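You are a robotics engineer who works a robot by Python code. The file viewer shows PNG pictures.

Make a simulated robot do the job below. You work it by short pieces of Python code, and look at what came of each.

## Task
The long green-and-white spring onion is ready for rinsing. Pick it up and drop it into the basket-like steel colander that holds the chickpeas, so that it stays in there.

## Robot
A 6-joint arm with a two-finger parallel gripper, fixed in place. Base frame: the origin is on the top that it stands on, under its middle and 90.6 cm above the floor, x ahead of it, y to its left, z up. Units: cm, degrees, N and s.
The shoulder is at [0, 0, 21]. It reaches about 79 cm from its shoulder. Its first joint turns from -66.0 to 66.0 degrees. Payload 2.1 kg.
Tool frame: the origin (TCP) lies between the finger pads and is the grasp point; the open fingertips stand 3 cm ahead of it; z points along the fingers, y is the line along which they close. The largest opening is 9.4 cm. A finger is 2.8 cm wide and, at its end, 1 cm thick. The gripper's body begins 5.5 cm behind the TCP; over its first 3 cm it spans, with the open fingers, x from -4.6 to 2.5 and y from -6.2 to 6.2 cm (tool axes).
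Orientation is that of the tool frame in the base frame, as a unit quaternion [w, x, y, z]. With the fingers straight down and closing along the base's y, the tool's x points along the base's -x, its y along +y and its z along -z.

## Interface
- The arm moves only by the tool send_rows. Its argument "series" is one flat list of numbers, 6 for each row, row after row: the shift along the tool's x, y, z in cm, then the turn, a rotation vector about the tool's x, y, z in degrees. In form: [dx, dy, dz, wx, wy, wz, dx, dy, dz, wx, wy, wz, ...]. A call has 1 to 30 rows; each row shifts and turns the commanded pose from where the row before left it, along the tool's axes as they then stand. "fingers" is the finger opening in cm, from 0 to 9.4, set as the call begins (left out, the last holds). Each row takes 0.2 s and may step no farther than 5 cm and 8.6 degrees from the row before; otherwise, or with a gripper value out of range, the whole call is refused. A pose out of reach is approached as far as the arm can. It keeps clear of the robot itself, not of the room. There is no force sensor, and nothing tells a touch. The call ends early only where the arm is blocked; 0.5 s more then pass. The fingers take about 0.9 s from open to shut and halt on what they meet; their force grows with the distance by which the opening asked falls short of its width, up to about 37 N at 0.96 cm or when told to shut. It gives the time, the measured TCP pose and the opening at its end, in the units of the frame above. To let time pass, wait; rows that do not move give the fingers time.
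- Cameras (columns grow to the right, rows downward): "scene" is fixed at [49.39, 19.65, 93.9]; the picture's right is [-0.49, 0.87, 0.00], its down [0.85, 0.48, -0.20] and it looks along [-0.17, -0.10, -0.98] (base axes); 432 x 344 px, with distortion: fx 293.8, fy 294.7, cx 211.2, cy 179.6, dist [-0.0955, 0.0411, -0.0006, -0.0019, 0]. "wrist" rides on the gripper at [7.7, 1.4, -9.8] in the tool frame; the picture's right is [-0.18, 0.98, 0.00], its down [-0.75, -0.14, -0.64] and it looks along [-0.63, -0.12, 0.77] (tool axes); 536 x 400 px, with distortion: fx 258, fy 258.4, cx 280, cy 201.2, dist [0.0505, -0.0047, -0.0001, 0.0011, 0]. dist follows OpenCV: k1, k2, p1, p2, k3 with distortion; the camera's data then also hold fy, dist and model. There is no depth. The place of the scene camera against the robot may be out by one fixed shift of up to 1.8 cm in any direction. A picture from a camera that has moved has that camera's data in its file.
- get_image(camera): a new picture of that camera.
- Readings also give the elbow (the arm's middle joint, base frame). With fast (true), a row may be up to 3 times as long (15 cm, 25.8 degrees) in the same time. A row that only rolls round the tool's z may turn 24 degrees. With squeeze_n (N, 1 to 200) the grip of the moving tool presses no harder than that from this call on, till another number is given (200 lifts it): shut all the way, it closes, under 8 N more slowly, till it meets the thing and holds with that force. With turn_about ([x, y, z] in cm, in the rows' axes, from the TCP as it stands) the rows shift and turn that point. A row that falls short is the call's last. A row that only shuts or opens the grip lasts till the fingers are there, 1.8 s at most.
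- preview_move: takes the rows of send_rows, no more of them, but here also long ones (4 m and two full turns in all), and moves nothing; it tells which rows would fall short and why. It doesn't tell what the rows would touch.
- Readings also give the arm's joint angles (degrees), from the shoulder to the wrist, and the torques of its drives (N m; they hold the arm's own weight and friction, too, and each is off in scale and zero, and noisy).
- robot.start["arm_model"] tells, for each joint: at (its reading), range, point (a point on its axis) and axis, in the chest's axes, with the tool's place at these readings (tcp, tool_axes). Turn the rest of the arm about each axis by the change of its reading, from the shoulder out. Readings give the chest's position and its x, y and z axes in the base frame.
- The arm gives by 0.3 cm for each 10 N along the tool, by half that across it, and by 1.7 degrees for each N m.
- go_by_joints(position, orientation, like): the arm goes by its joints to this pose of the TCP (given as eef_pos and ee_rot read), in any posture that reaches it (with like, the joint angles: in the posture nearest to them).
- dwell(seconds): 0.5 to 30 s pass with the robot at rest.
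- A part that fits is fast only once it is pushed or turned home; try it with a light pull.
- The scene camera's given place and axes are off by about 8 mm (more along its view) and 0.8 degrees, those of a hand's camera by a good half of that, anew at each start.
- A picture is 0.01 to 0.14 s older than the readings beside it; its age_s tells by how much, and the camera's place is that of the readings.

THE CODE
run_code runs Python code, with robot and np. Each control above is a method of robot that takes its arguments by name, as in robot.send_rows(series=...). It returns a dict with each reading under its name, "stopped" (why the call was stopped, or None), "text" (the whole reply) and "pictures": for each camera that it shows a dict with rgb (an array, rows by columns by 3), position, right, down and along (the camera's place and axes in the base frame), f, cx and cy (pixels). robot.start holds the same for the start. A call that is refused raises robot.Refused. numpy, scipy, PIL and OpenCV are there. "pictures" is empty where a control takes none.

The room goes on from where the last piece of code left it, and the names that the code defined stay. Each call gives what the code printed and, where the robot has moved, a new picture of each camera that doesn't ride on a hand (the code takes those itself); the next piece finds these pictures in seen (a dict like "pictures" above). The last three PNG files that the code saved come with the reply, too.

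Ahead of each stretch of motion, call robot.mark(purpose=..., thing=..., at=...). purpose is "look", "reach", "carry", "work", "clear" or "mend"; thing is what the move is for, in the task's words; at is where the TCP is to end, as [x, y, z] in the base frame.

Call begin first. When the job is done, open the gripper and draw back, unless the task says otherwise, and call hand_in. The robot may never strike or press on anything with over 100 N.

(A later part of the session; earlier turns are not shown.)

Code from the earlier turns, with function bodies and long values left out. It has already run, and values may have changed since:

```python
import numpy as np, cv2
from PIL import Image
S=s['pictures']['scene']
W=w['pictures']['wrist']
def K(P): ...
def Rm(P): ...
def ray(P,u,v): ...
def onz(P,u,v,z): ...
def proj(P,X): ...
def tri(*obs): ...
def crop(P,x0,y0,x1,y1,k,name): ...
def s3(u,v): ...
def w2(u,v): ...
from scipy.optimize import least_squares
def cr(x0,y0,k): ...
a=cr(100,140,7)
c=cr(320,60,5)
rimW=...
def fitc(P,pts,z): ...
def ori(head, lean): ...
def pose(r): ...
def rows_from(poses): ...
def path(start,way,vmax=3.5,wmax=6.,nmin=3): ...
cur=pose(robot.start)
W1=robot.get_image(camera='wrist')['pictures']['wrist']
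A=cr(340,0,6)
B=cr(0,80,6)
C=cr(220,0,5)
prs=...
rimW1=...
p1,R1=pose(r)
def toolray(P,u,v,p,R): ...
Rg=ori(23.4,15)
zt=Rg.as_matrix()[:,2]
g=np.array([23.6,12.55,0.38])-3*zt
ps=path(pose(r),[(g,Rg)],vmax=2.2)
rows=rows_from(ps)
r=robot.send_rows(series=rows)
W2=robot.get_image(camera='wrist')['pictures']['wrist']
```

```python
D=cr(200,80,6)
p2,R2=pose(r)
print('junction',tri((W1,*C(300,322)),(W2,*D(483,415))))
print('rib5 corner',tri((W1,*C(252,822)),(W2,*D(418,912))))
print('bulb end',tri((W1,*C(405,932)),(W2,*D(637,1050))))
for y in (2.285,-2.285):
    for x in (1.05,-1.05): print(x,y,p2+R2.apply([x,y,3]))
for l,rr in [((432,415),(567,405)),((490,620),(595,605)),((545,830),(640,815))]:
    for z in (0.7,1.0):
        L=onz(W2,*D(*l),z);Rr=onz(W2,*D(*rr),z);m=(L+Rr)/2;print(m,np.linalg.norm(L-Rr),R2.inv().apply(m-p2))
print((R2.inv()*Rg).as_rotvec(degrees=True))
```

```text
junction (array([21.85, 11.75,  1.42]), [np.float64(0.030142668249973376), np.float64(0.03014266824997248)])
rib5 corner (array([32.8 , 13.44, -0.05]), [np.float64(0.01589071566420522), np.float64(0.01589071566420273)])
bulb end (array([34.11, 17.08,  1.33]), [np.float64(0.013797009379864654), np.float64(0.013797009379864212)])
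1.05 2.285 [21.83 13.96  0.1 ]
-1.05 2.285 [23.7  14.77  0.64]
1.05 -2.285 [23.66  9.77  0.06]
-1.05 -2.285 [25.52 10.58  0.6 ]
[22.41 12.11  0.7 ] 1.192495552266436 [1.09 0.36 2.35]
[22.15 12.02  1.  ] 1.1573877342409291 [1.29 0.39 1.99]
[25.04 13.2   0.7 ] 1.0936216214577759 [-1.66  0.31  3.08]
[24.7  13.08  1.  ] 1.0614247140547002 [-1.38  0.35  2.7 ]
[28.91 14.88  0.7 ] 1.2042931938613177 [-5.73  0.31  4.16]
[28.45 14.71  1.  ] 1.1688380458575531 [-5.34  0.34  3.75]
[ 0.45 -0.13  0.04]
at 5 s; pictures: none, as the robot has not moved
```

```python
g2=p2+R2.apply([0,0.33,0])+np.array([0,0,0.12])
robot.mark(purpose='reach',thing='spring onion',at=[float(x) for x in g2])
rows=rows_from([(p2,R2),(g2,Rg)])+[0.]*6*5
r=robot.send_rows(series=rows,fingers=0,squeeze_n=15); print(r['text'])
W3=robot.get_image(camera='wrist')['pictures']['wrist']
Image.fromarray(W3['rgb']).resize((536*2,400*2),Image.BICUBIC).save('w.png')
```

```text
time_s: 6.2
eef_pos: [22.89, 12.27, 3.3]
ee_rot: [0.128, -0.202, 0.971, 0.024]
grip_width: 1.74
joint angles: [-29.6, 5.9, 0.0, 160.4, -2.0, 75.1, 6.4]
joint torques: [0.11, -3.96, 0.45, -4.29, -0.13, -0.3, -0.06]
elbow: [2.11, 1.57, 45.88]
joints allow a turn about the tool's z of: [160.0, -170.0]
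chest position: [0.04, -0.06, 21.04]
chest axes: [[1.0, 0.0, 0.0], [0.0, 1.0, 0.0], [0.0, 0.0, 1.0]]
at 7 s; pictures: scene, w.png
```

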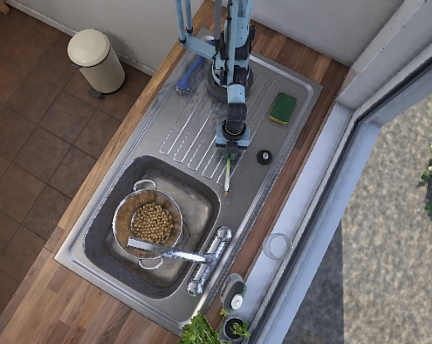

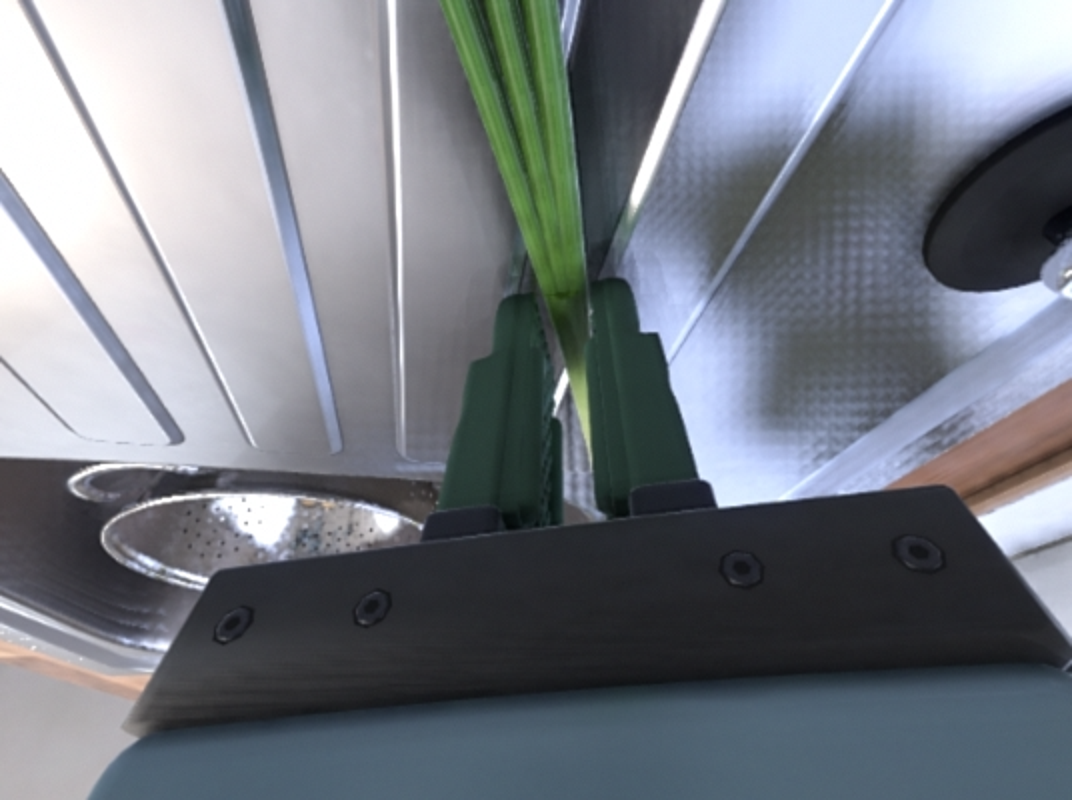

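```python
r=robot.dwell(seconds=0.5); print(r['text'])
W3=robot.get_image(camera='wrist')['pictures']['wrist']
crop(W3,200,80,380,260,6,'c.png')
```

```text
time_s: 7.1
eef_pos: [22.9, 12.27, 3.3]
ee_rot: [0.128, -0.202, 0.971, 0.024]
grip_width: 1.11
joint angles: [-29.7, 5.9, 0.0, 160.4, -2.0, 75.1, 6.4]
joint torques: [0.04, -4.26, 0.38, -4.29, -0.13, -0.28, -0.01]
elbow: [2.11, 1.57, 45.88]
chest position: [0.04, -0.06, 21.04]
chest axes: [[1.0, 0.0, 0.0], [0.0, 1.0, 0.0], [0.0, 0.0, 1.0]]
at 7 s; pictures: scene, c.png
```

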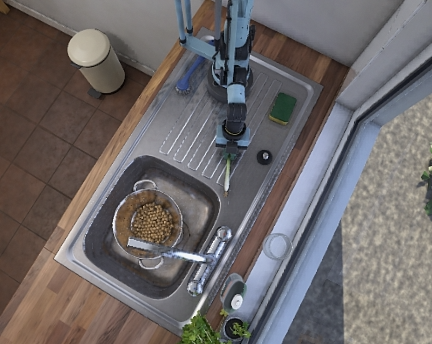

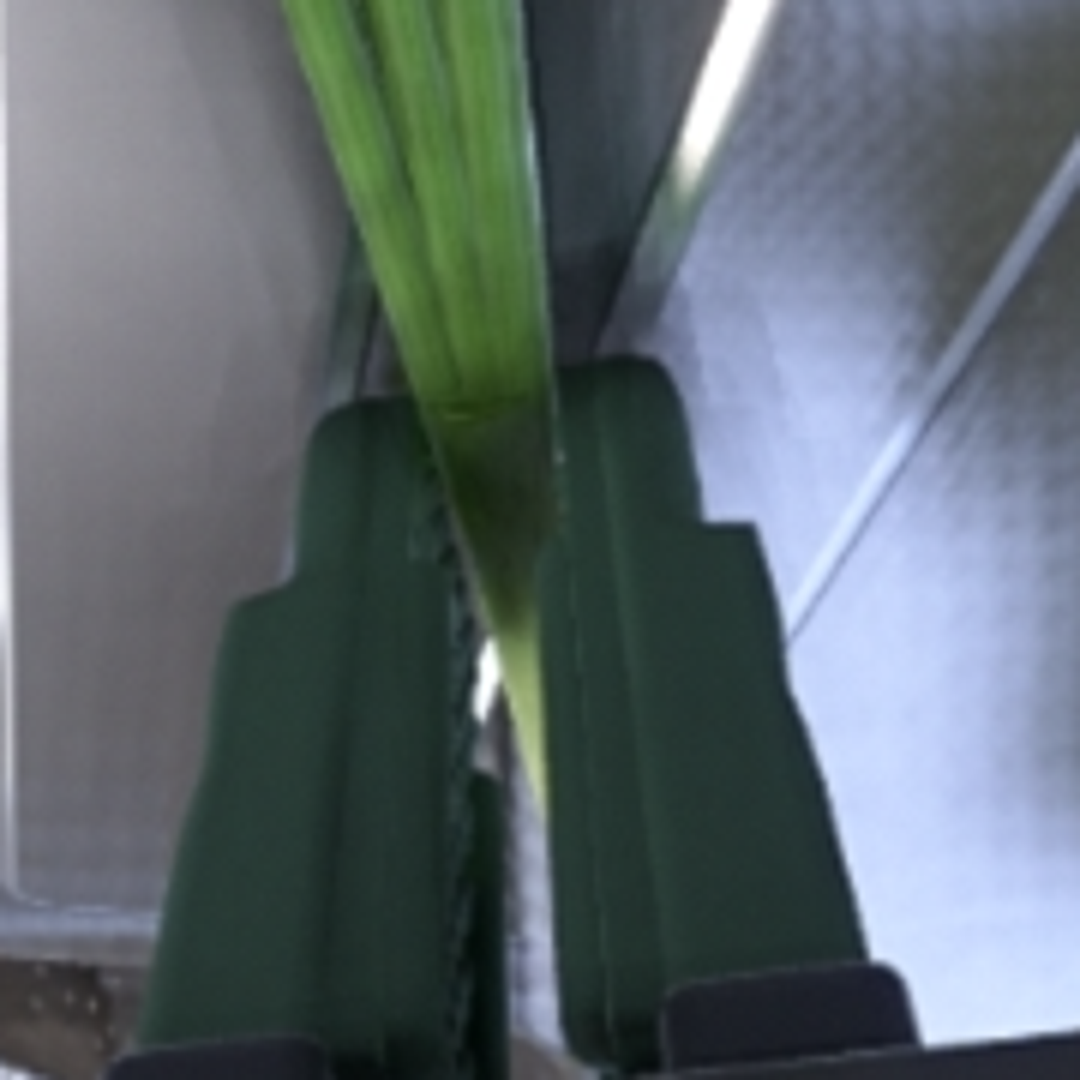

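```python
cen=np.array([55.4,-0.2]); hd=10.; dirv=np.array([np.cos(np.radians(hd)),np.sin(np.radians(hd))])
Rrel=ori(hd,-3)
G=np.r_[cen-4.2*dirv,-3.4]; rel=G-Rrel.apply([0,0,2.55]); print(rel)
mid=np.array([42.5,0.8,7.5])
robot.mark(purpose='carry',thing='spring onion',at=[float(x) for x in rel])
ps=path(pose(r),[((23.8,12.0,8.0),ori(23,14.5)),((32.,7.5,10.5),ori(17,8)),(mid,ori(11,0))],vmax=2.8)
rows=rows_from(ps); print(len(rows)//6)
print(robot.preview_move(series=rows+rows_from([ps[-1],(rel,Rrel)]))['text'])
r=robot.send_rows(series=rows); print(r['text'])
W4=robot.get_image(camera='wrist')['pictures']['wrist']
S4=robot.get_image(camera='scene')['pictures']['scene']
Image.fromarray(W4['rgb']).resize((536*2,400*2),Image.BICUBIC).save('w.png')
crop(S4,80,120,260,300,6,'s.png')
```

```text
[51.4  -0.91 -0.85]
12
every row is in reach
time_s: 9.9
eef_pos: [42.43, 0.72, 7.57]
ee_rot: [-0.001, -0.098, 0.995, 0.0]
grip_width: 1.11
joint angles: [-1.1, 30.7, 0.0, 128.1, 0.0, 90.0, -10.0]
joint torques: [0.07, -10.27, 0.44, -5.93, -0.16, -0.12, -0.07]
elbow: [13.03, 0.16, 42.73]
joints allow a turn about the tool's z of: [180.0, -160.0]
chest position: [0.04, -0.06, 21.04]
chest axes: [[1.0, 0.0, 0.0], [0.0, 1.0, 0.0], [0.0, 0.0, 1.0]]
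at 10 s; pictures: scene, w.png, s.png
```

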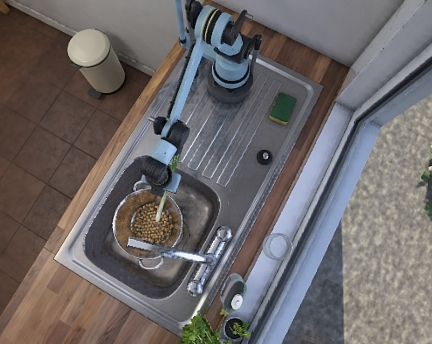

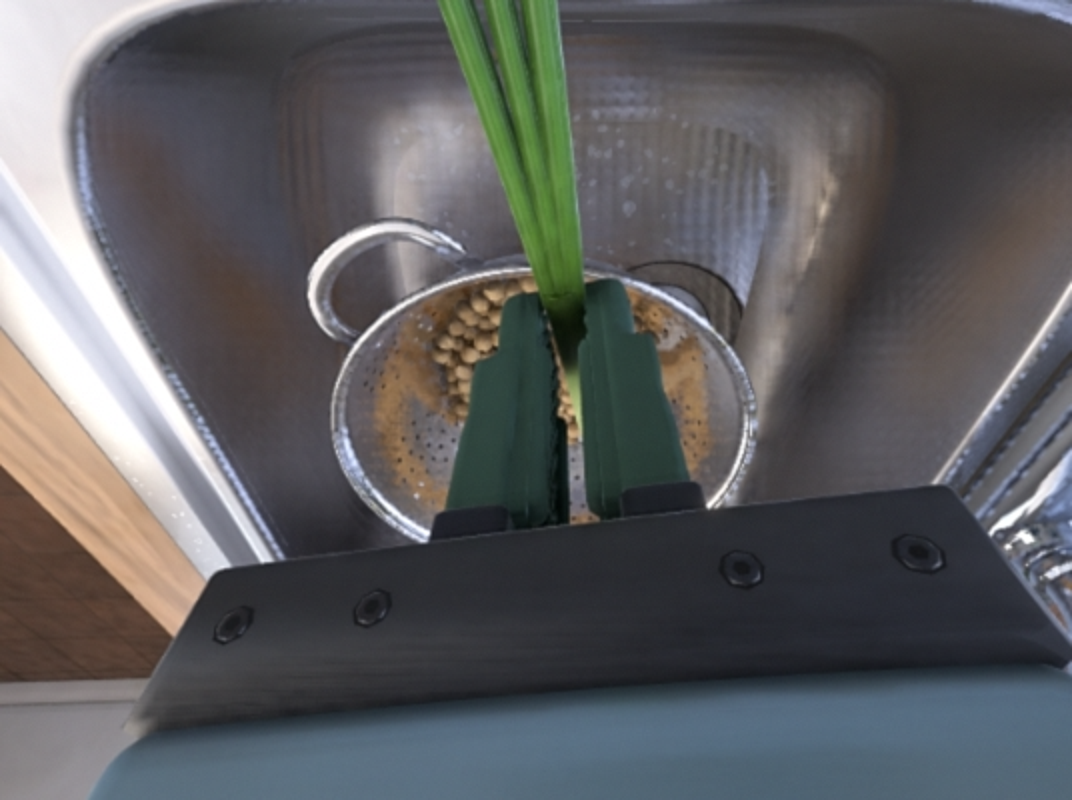

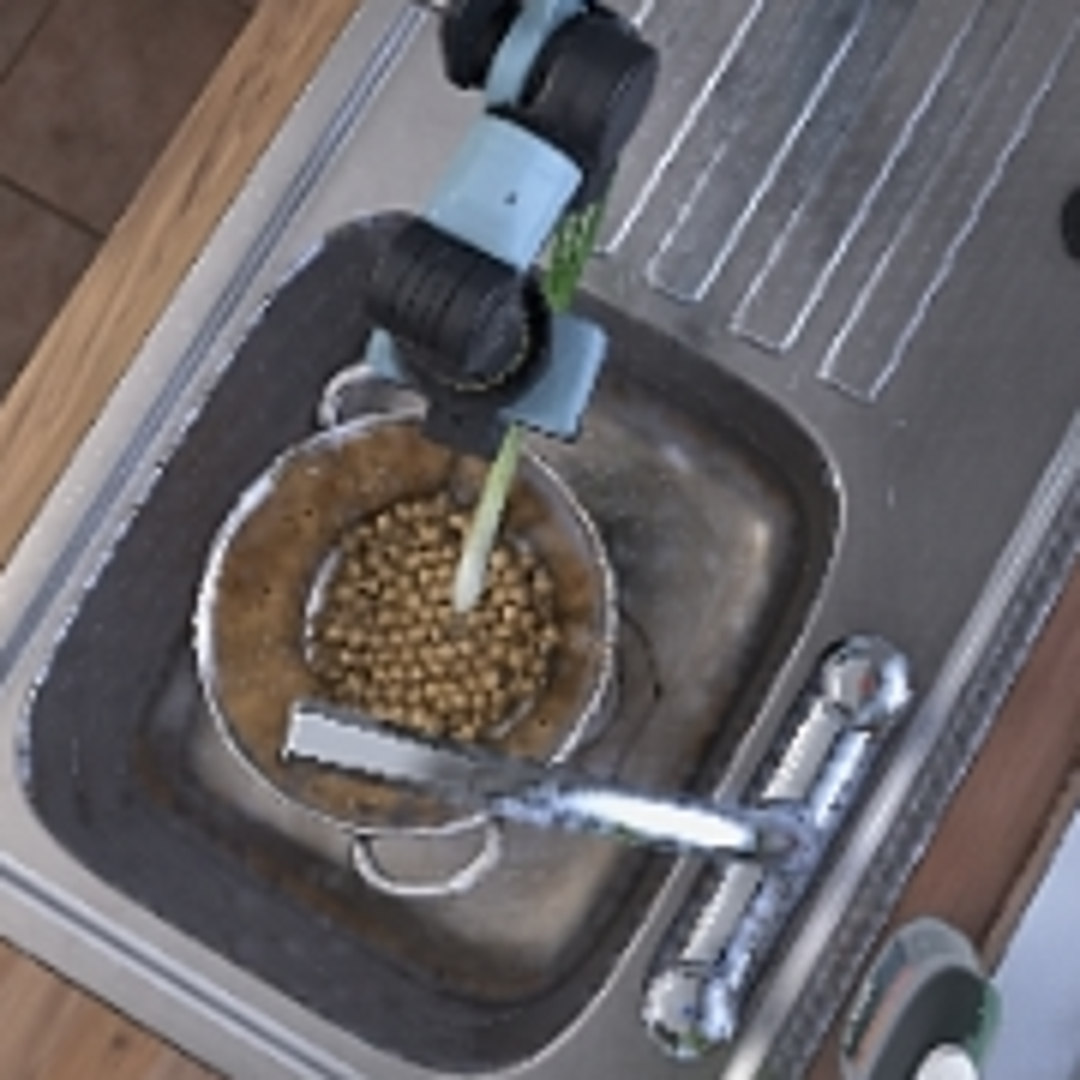

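```python
rimW4=[w2(*p) for p in [(338,415),(347,372),(372,334),(420,298),(470,278),(520,269),(640,287),(690,315),(730,358),(749,405),(745,455),(722,495),(347,455),(380,503),(415,532)]]
def res(q):
    out=[]
    for P,pts in ((W,rimW),(W1,rimW1),(W4,rimW4)):
        X=np.array([onz(P,*p,q[3]) for p in pts])[:,:2]; out+=list(np.linalg.norm(X-q[:2],axis=1)-q[2])
    return out
f=least_squares(res,[55,0,11,-3]); print(f.x,np.std(f.fun))
E=cr(80,120,6)
off=np.array([0.25,1.05,0])
peasS=[E(*p) for p in [(322,640),(335,570),(375,515),(430,495),(530,560),(557,640),(520,705),(470,738),(345,690)]]
for z in (-9,-11,-13):
    print(z,fitc(S4,peasS,z)[0]+off,[np.linalg.norm(onz(W4,*w2(*p),z)[:2]-f.x[:2]) for p in [(435,355),(450,415),(572,440)]],[np.linalg.norm(onz(W,*c(*p),z)[:2]-f.x[:2]) for p in [(620,430),(600,490),(195,580),(230,640)]])
p4,R4=pose(r)
for z in (13,16,19,22): print('front block',z,[R4.inv().apply(onz(S4,*E(*p),z)+off-p4) for p in [(422,432),(495,460),(578,440)]])
for z in (27,31): print('wrist',z,[R4.inv().apply(onz(S4,*E(*p),z)+off-p4) for p in [(368,300),(420,350),(480,375)]])
print('bulb',onz(S4,*E(463,612),2.2)+off, p4+R4.apply([-11.2,0,5.4]))
for z in (8,15,22,30):
    e=np.array([onz(S4,*E(*p),z)+off for p in [(297,700),(400,722),(500,755),(600,790)]])
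    print('spout near edge',z,Rrel.inv().apply(e-rel))
```

```text
[55.21 -0.22 11.16 -2.87] 0.18471723990019676
-9 [54.87  0.15  6.91] [np.float64(7.1911008251964), np.float64(6.891568231322358), np.float64(5.03626157582916)] [np.float64(7.215825690520608), np.float64(6.331642491571018), np.float64(7.481096009106488), np.float64(6.977717005436941)]
-11 [54.98 -0.25  7.04] [np.float64(7.402407247139787), np.float64(8.157063449632576), np.float64(6.895035973453468)] [np.float64(7.837766014922191), np.float64(7.421757463802333), np.float64(7.211630583531904), np.float64(7.477224377498462)]
-13 [55.08 -0.65  7.18] [np.float64(7.899539893239953), np.float64(9.612903880610466), np.float64(8.787878915297831)] [np.float64(8.767371337638439), np.float64(8.760014130958908), np.float64(7.269380433635858), np.float64(8.307603822886376)]
front block 13 [array([-4.  , -2.16, -5.44]), array([-4.16,  1.54, -5.44]), array([-2.06,  4.89, -5.43])]
front block 16 [array([-4.26, -1.4 , -8.44]), array([-4.4 ,  2.16, -8.44]), array([-2.38,  5.38, -8.43])]
front block 19 [array([ -4.51,  -0.65, -11.44]), array([ -4.65,   2.77, -11.44]), array([ -2.7 ,   5.87, -11.43])]
front block 22 [array([ -4.76,   0.11, -14.44]), array([ -4.9 ,   3.39, -14.44]), array([ -3.03,   6.37, -14.43])]
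wrist 27 [array([ -0.97,  -2.5 , -19.43]), array([ -2.19,   0.16, -19.43]), array([ -2.38,   2.73, -19.43])]
wrist 31 [array([ -1.56,  -1.26, -23.43]), array([ -2.71,   1.24, -23.44]), array([ -2.88,   3.65, -23.44])]
bulb [53.36  3.36  2.2 ] [53.4   2.9   2.15]
spout near edge 8 [[-8.84 -1.06 -9.33]
 [-8.1   4.03 -9.29]
 [-7.9   9.13 -9.28]
 [-7.81 14.22 -9.27]]
spout near edge 15 [[ -7.88   0.78 -16.29]
 [ -7.2    5.46 -16.25]
 [ -7.02  10.15 -16.24]
 [ -6.93  14.82 -16.24]]
spout near edge 22 [[ -6.92   2.63 -23.25]
 [ -6.3    6.89 -23.21]
 [ -6.13  11.16 -23.21]
 [ -6.06  15.42 -23.2 ]]
spout near edge 30 [[ -5.83   4.74 -31.2 ]
 [ -5.27   8.53 -31.17]
 [ -5.12  12.32 -31.16]
 [ -5.05  16.11 -31.16]]
at 10 s; pictures: none, as the robot has not moved
```

```python
cen=f.x[:2]
G=np.r_[cen-4.7*dirv,-3.3]; rel=G-Rrel.apply([0,0,2.55]); print(rel)
robot.mark(purpose='carry',thing='spring onion',at=[float(x) for x in rel])
ps=path(pose(r),[((48.3,-0.6,3.0),ori(10.3,-2)),(rel,Rrel)],vmax=2.2)
rows=rows_from(ps); print(len(rows)//6)
r=robot.send_rows(series=rows); print(r['text'])
W5=robot.get_image(camera='wrist')['pictures']['wrist']
S5=robot.get_image(camera='scene')['pictures']['scene']
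Image.fromarray(W5['rgb']).resize((536*2,400*2),Image.BICUBIC).save('w.png')
crop(S5,80,120,260,300,6,'s.png')
```

```text
[50.72 -1.01 -0.75]
8
time_s: 11.9
eef_pos: [50.76, -0.82, -0.73]
ee_rot: [-0.022, -0.081, 0.996, -0.002]
grip_width: 1.11
joint angles: [0.9, 59.3, 0.0, 126.4, -0.5, 92.5, -10.3]
joint torques: [-0.08, -13.63, 0.38, -5.83, -0.07, -0.04, 0.0]
elbow: [21.64, -0.44, 33.91]
joints allow a turn about the tool's z of: [180.0, -160.0]
chest position: [0.04, -0.06, 21.04]
chest axes: [[1.0, 0.0, 0.0], [0.0, 1.0, 0.0], [0.0, 0.0, 1.0]]
at 12 s; pictures: scene, w.png, s.png
```

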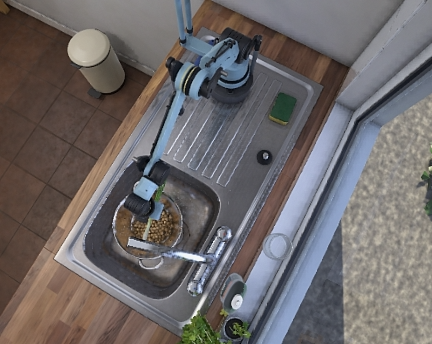

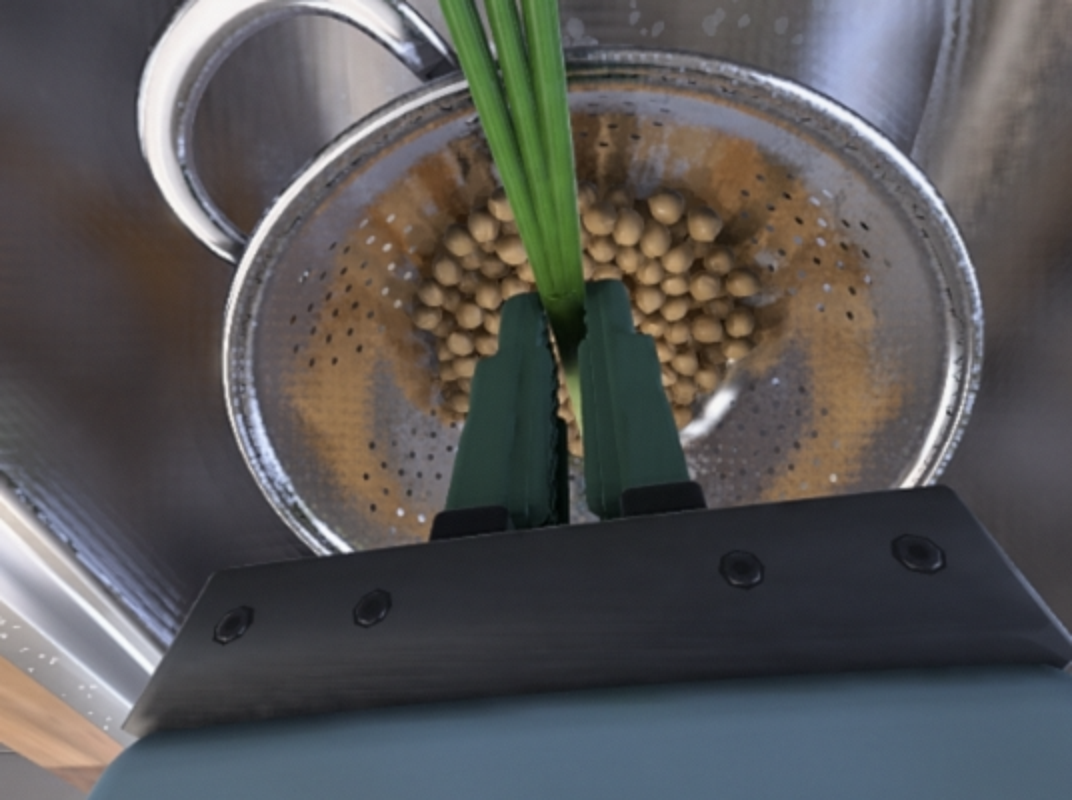

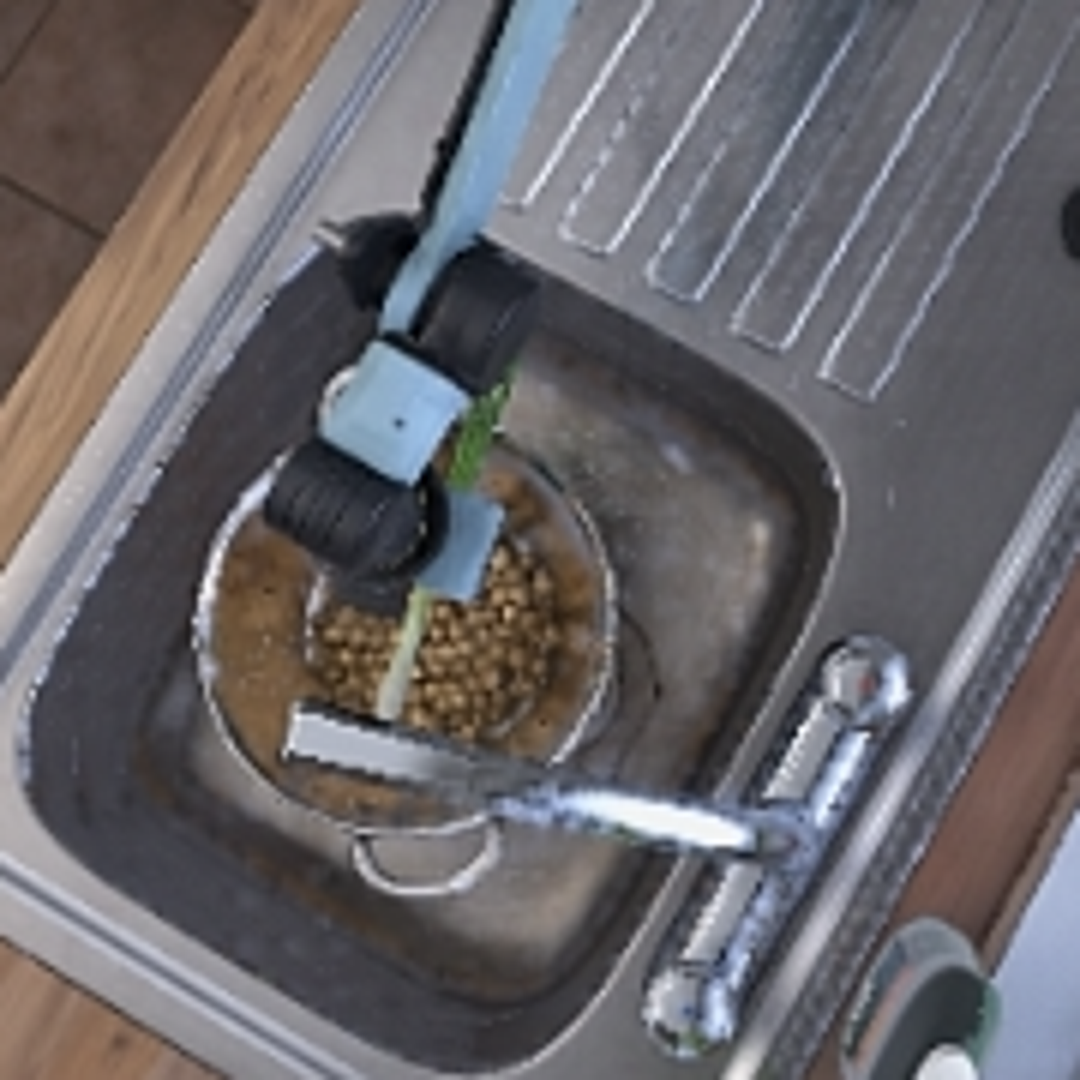

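```python
back=np.array([38.,-3.,17.])
robot.mark(purpose='clear',thing='spring onion',at=[float(x) for x in back])
r=robot.send_rows(series=[0.]*6,fingers=5.5,squeeze_n=200); print(r['text'])
W6=robot.get_image(camera='wrist')['pictures']['wrist']
S6=robot.get_image(camera='scene')['pictures']['scene']
Image.fromarray(W6['rgb']).resize((536*2,400*2),Image.BICUBIC).save('w.png')
crop(S6,80,120,260,300,6,'s.png')
```

```text
time_s: 12.8
eef_pos: [50.76, -0.82, -0.73]
ee_rot: [-0.022, -0.081, 0.996, -0.002]
grip_width: 5.52
joint angles: [0.9, 59.2, 0.0, 126.4, -0.5, 92.5, -10.3]
joint torques: [0.14, -13.23, 0.3, -6.07, -0.07, 0.04, -0.03]
elbow: [21.64, -0.44, 33.91]
joints allow a turn about the tool's z of: [180.0, -160.0]
chest position: [0.04, -0.06, 21.04]
chest axes: [[1.0, 0.0, 0.0], [0.0, 1.0, 0.0], [0.0, 0.0, 1.0]]
at 13 s; pictures: scene, w.png, s.png
```

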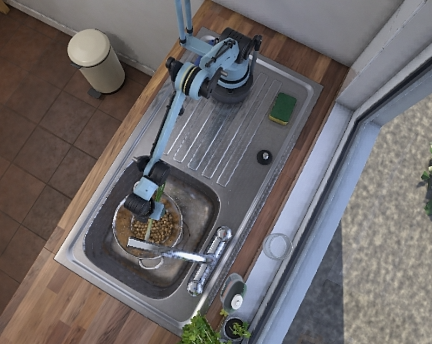

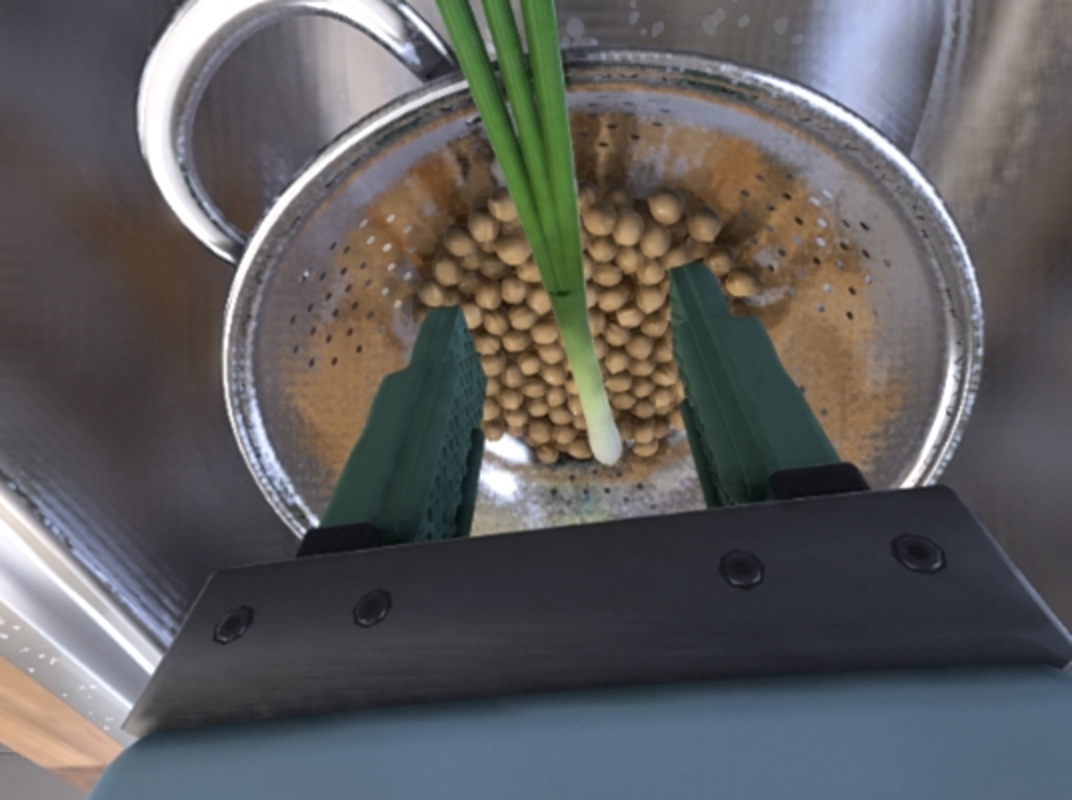

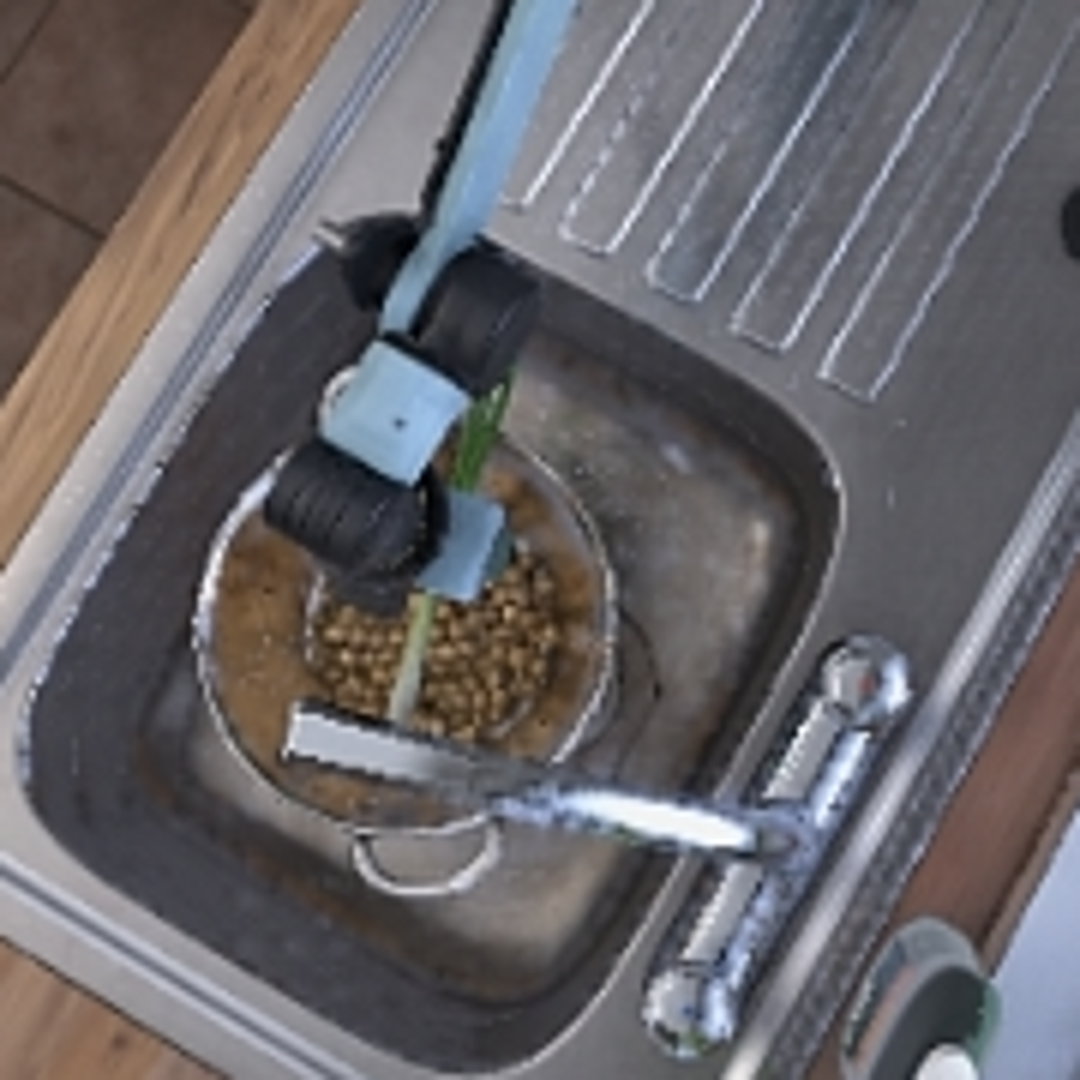

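```python
back=np.array([37.,-4.,18.])
robot.mark(purpose='clear',thing='spring onion',at=[float(x) for x in back])
ps=path(pose(r),[((48.6,-1.2,6.),ori(9.5,-2)),(back,ori(5,0))],vmax=3.2)
rows=rows_from(ps); print(len(rows)//6)
r=robot.send_rows(series=rows,fingers=9.4 if False else 5.5); print(r['text'])
W7=robot.get_image(camera='wrist')['pictures']['wrist']
S7=robot.get_image(camera='scene')['pictures']['scene']
Image.fromarray(W7['rgb']).resize((536*2,400*2),Image.BICUBIC).save('w.png')
Image.fromarray(S7['rgb']).resize((432*3,344*3),Image.BICUBIC).save('s.png')
```

```text
10
time_s: 15.5
eef_pos: [37.01, -4.4, 18.06]
ee_rot: [-0.001, -0.046, 0.999, 0.0]
grip_width: 5.52
joint angles: [6.7, 8.4, 0.0, 108.6, 0.1, 90.1, -12.1]
joint torques: [-0.45, -7.45, 0.24, -6.85, -0.1, 0.06, 0.04]
elbow: [3.48, -0.21, 45.51]
joints allow a turn about the tool's z of: [180.0, -160.0]
chest position: [0.04, -0.06, 21.04]
chest axes: [[1.0, 0.0, 0.0], [0.0, 1.0, 0.0], [0.0, 0.0, 1.0]]
at 16 s; pictures: scene, w.png, s.png
```

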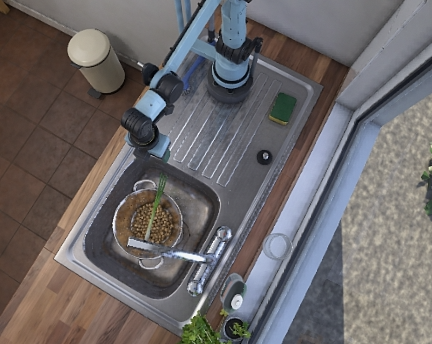

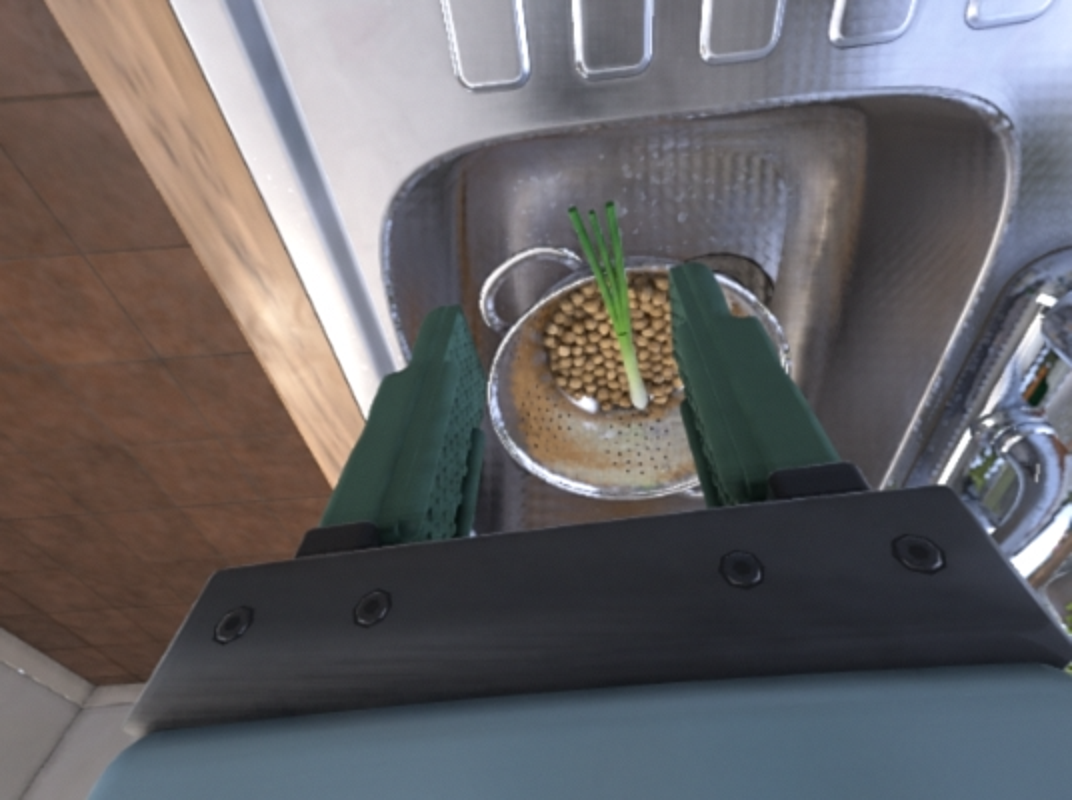

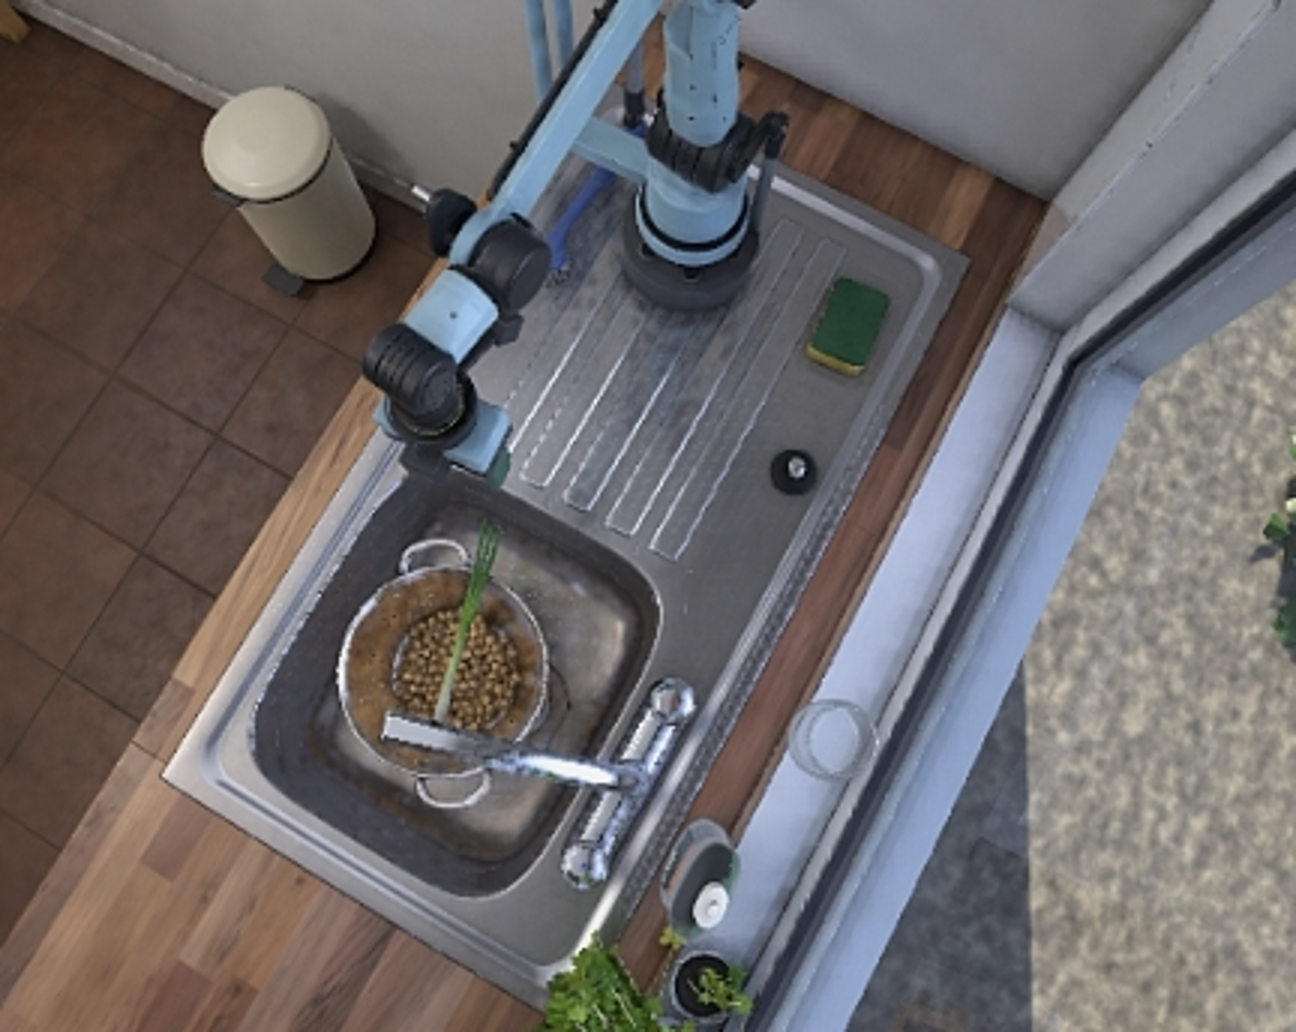

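```python
print('bulb end',tri((W6,*w2(609,463)),(W7,*w2(641,408))))
print('junction',tri((W6,*w2(561,293)),(W7,*w2(623,335))))
print('leaf tip',onz(S7,*s3(490,522),0.5)+off,'rim',f.x)
S8=robot.get_image(camera='scene')['pictures']['scene']
ims=[Image.fromarray(P['rgb']).crop((100,160,200,280)).resize((500,600),Image.BICUBIC) for P in (S,S7,S8)]
o=Image.new('RGB',(1500,600))
for i,m in enumerate(ims): o.paste(m,(500*i,0))
o.save('cmp.png')
```

```text
bulb end (array([61.69,  1.17, -9.47]), [np.float64(0.015141215138083714), np.float64(0.015141215138084377)])
junction (array([49.2 , -0.97, -2.95]), [np.float64(0.009036654491584478), np.float64(0.009036654491594654)])
leaf tip [39.21 -3.3   0.5 ] rim [55.21 -0.22 11.16 -2.87]
at 16 s; pictures: cmp.png
```

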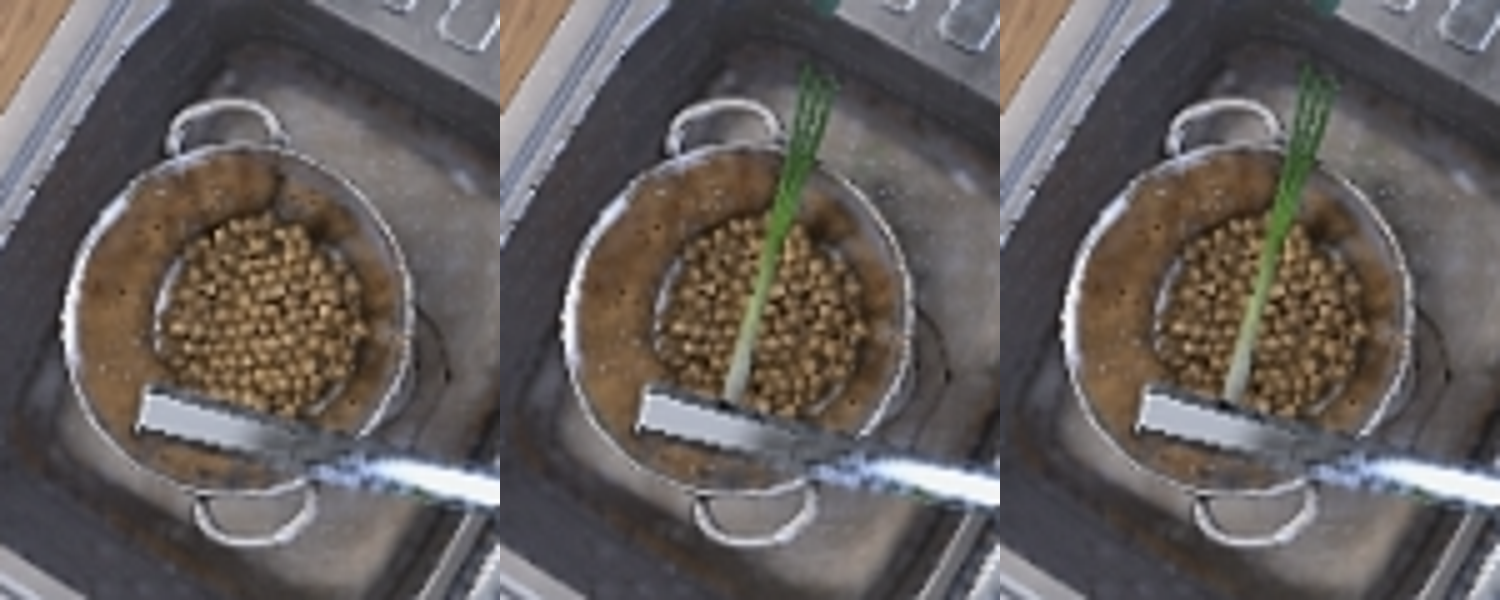

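Request:
hand_in()

```text
Handed in.
```

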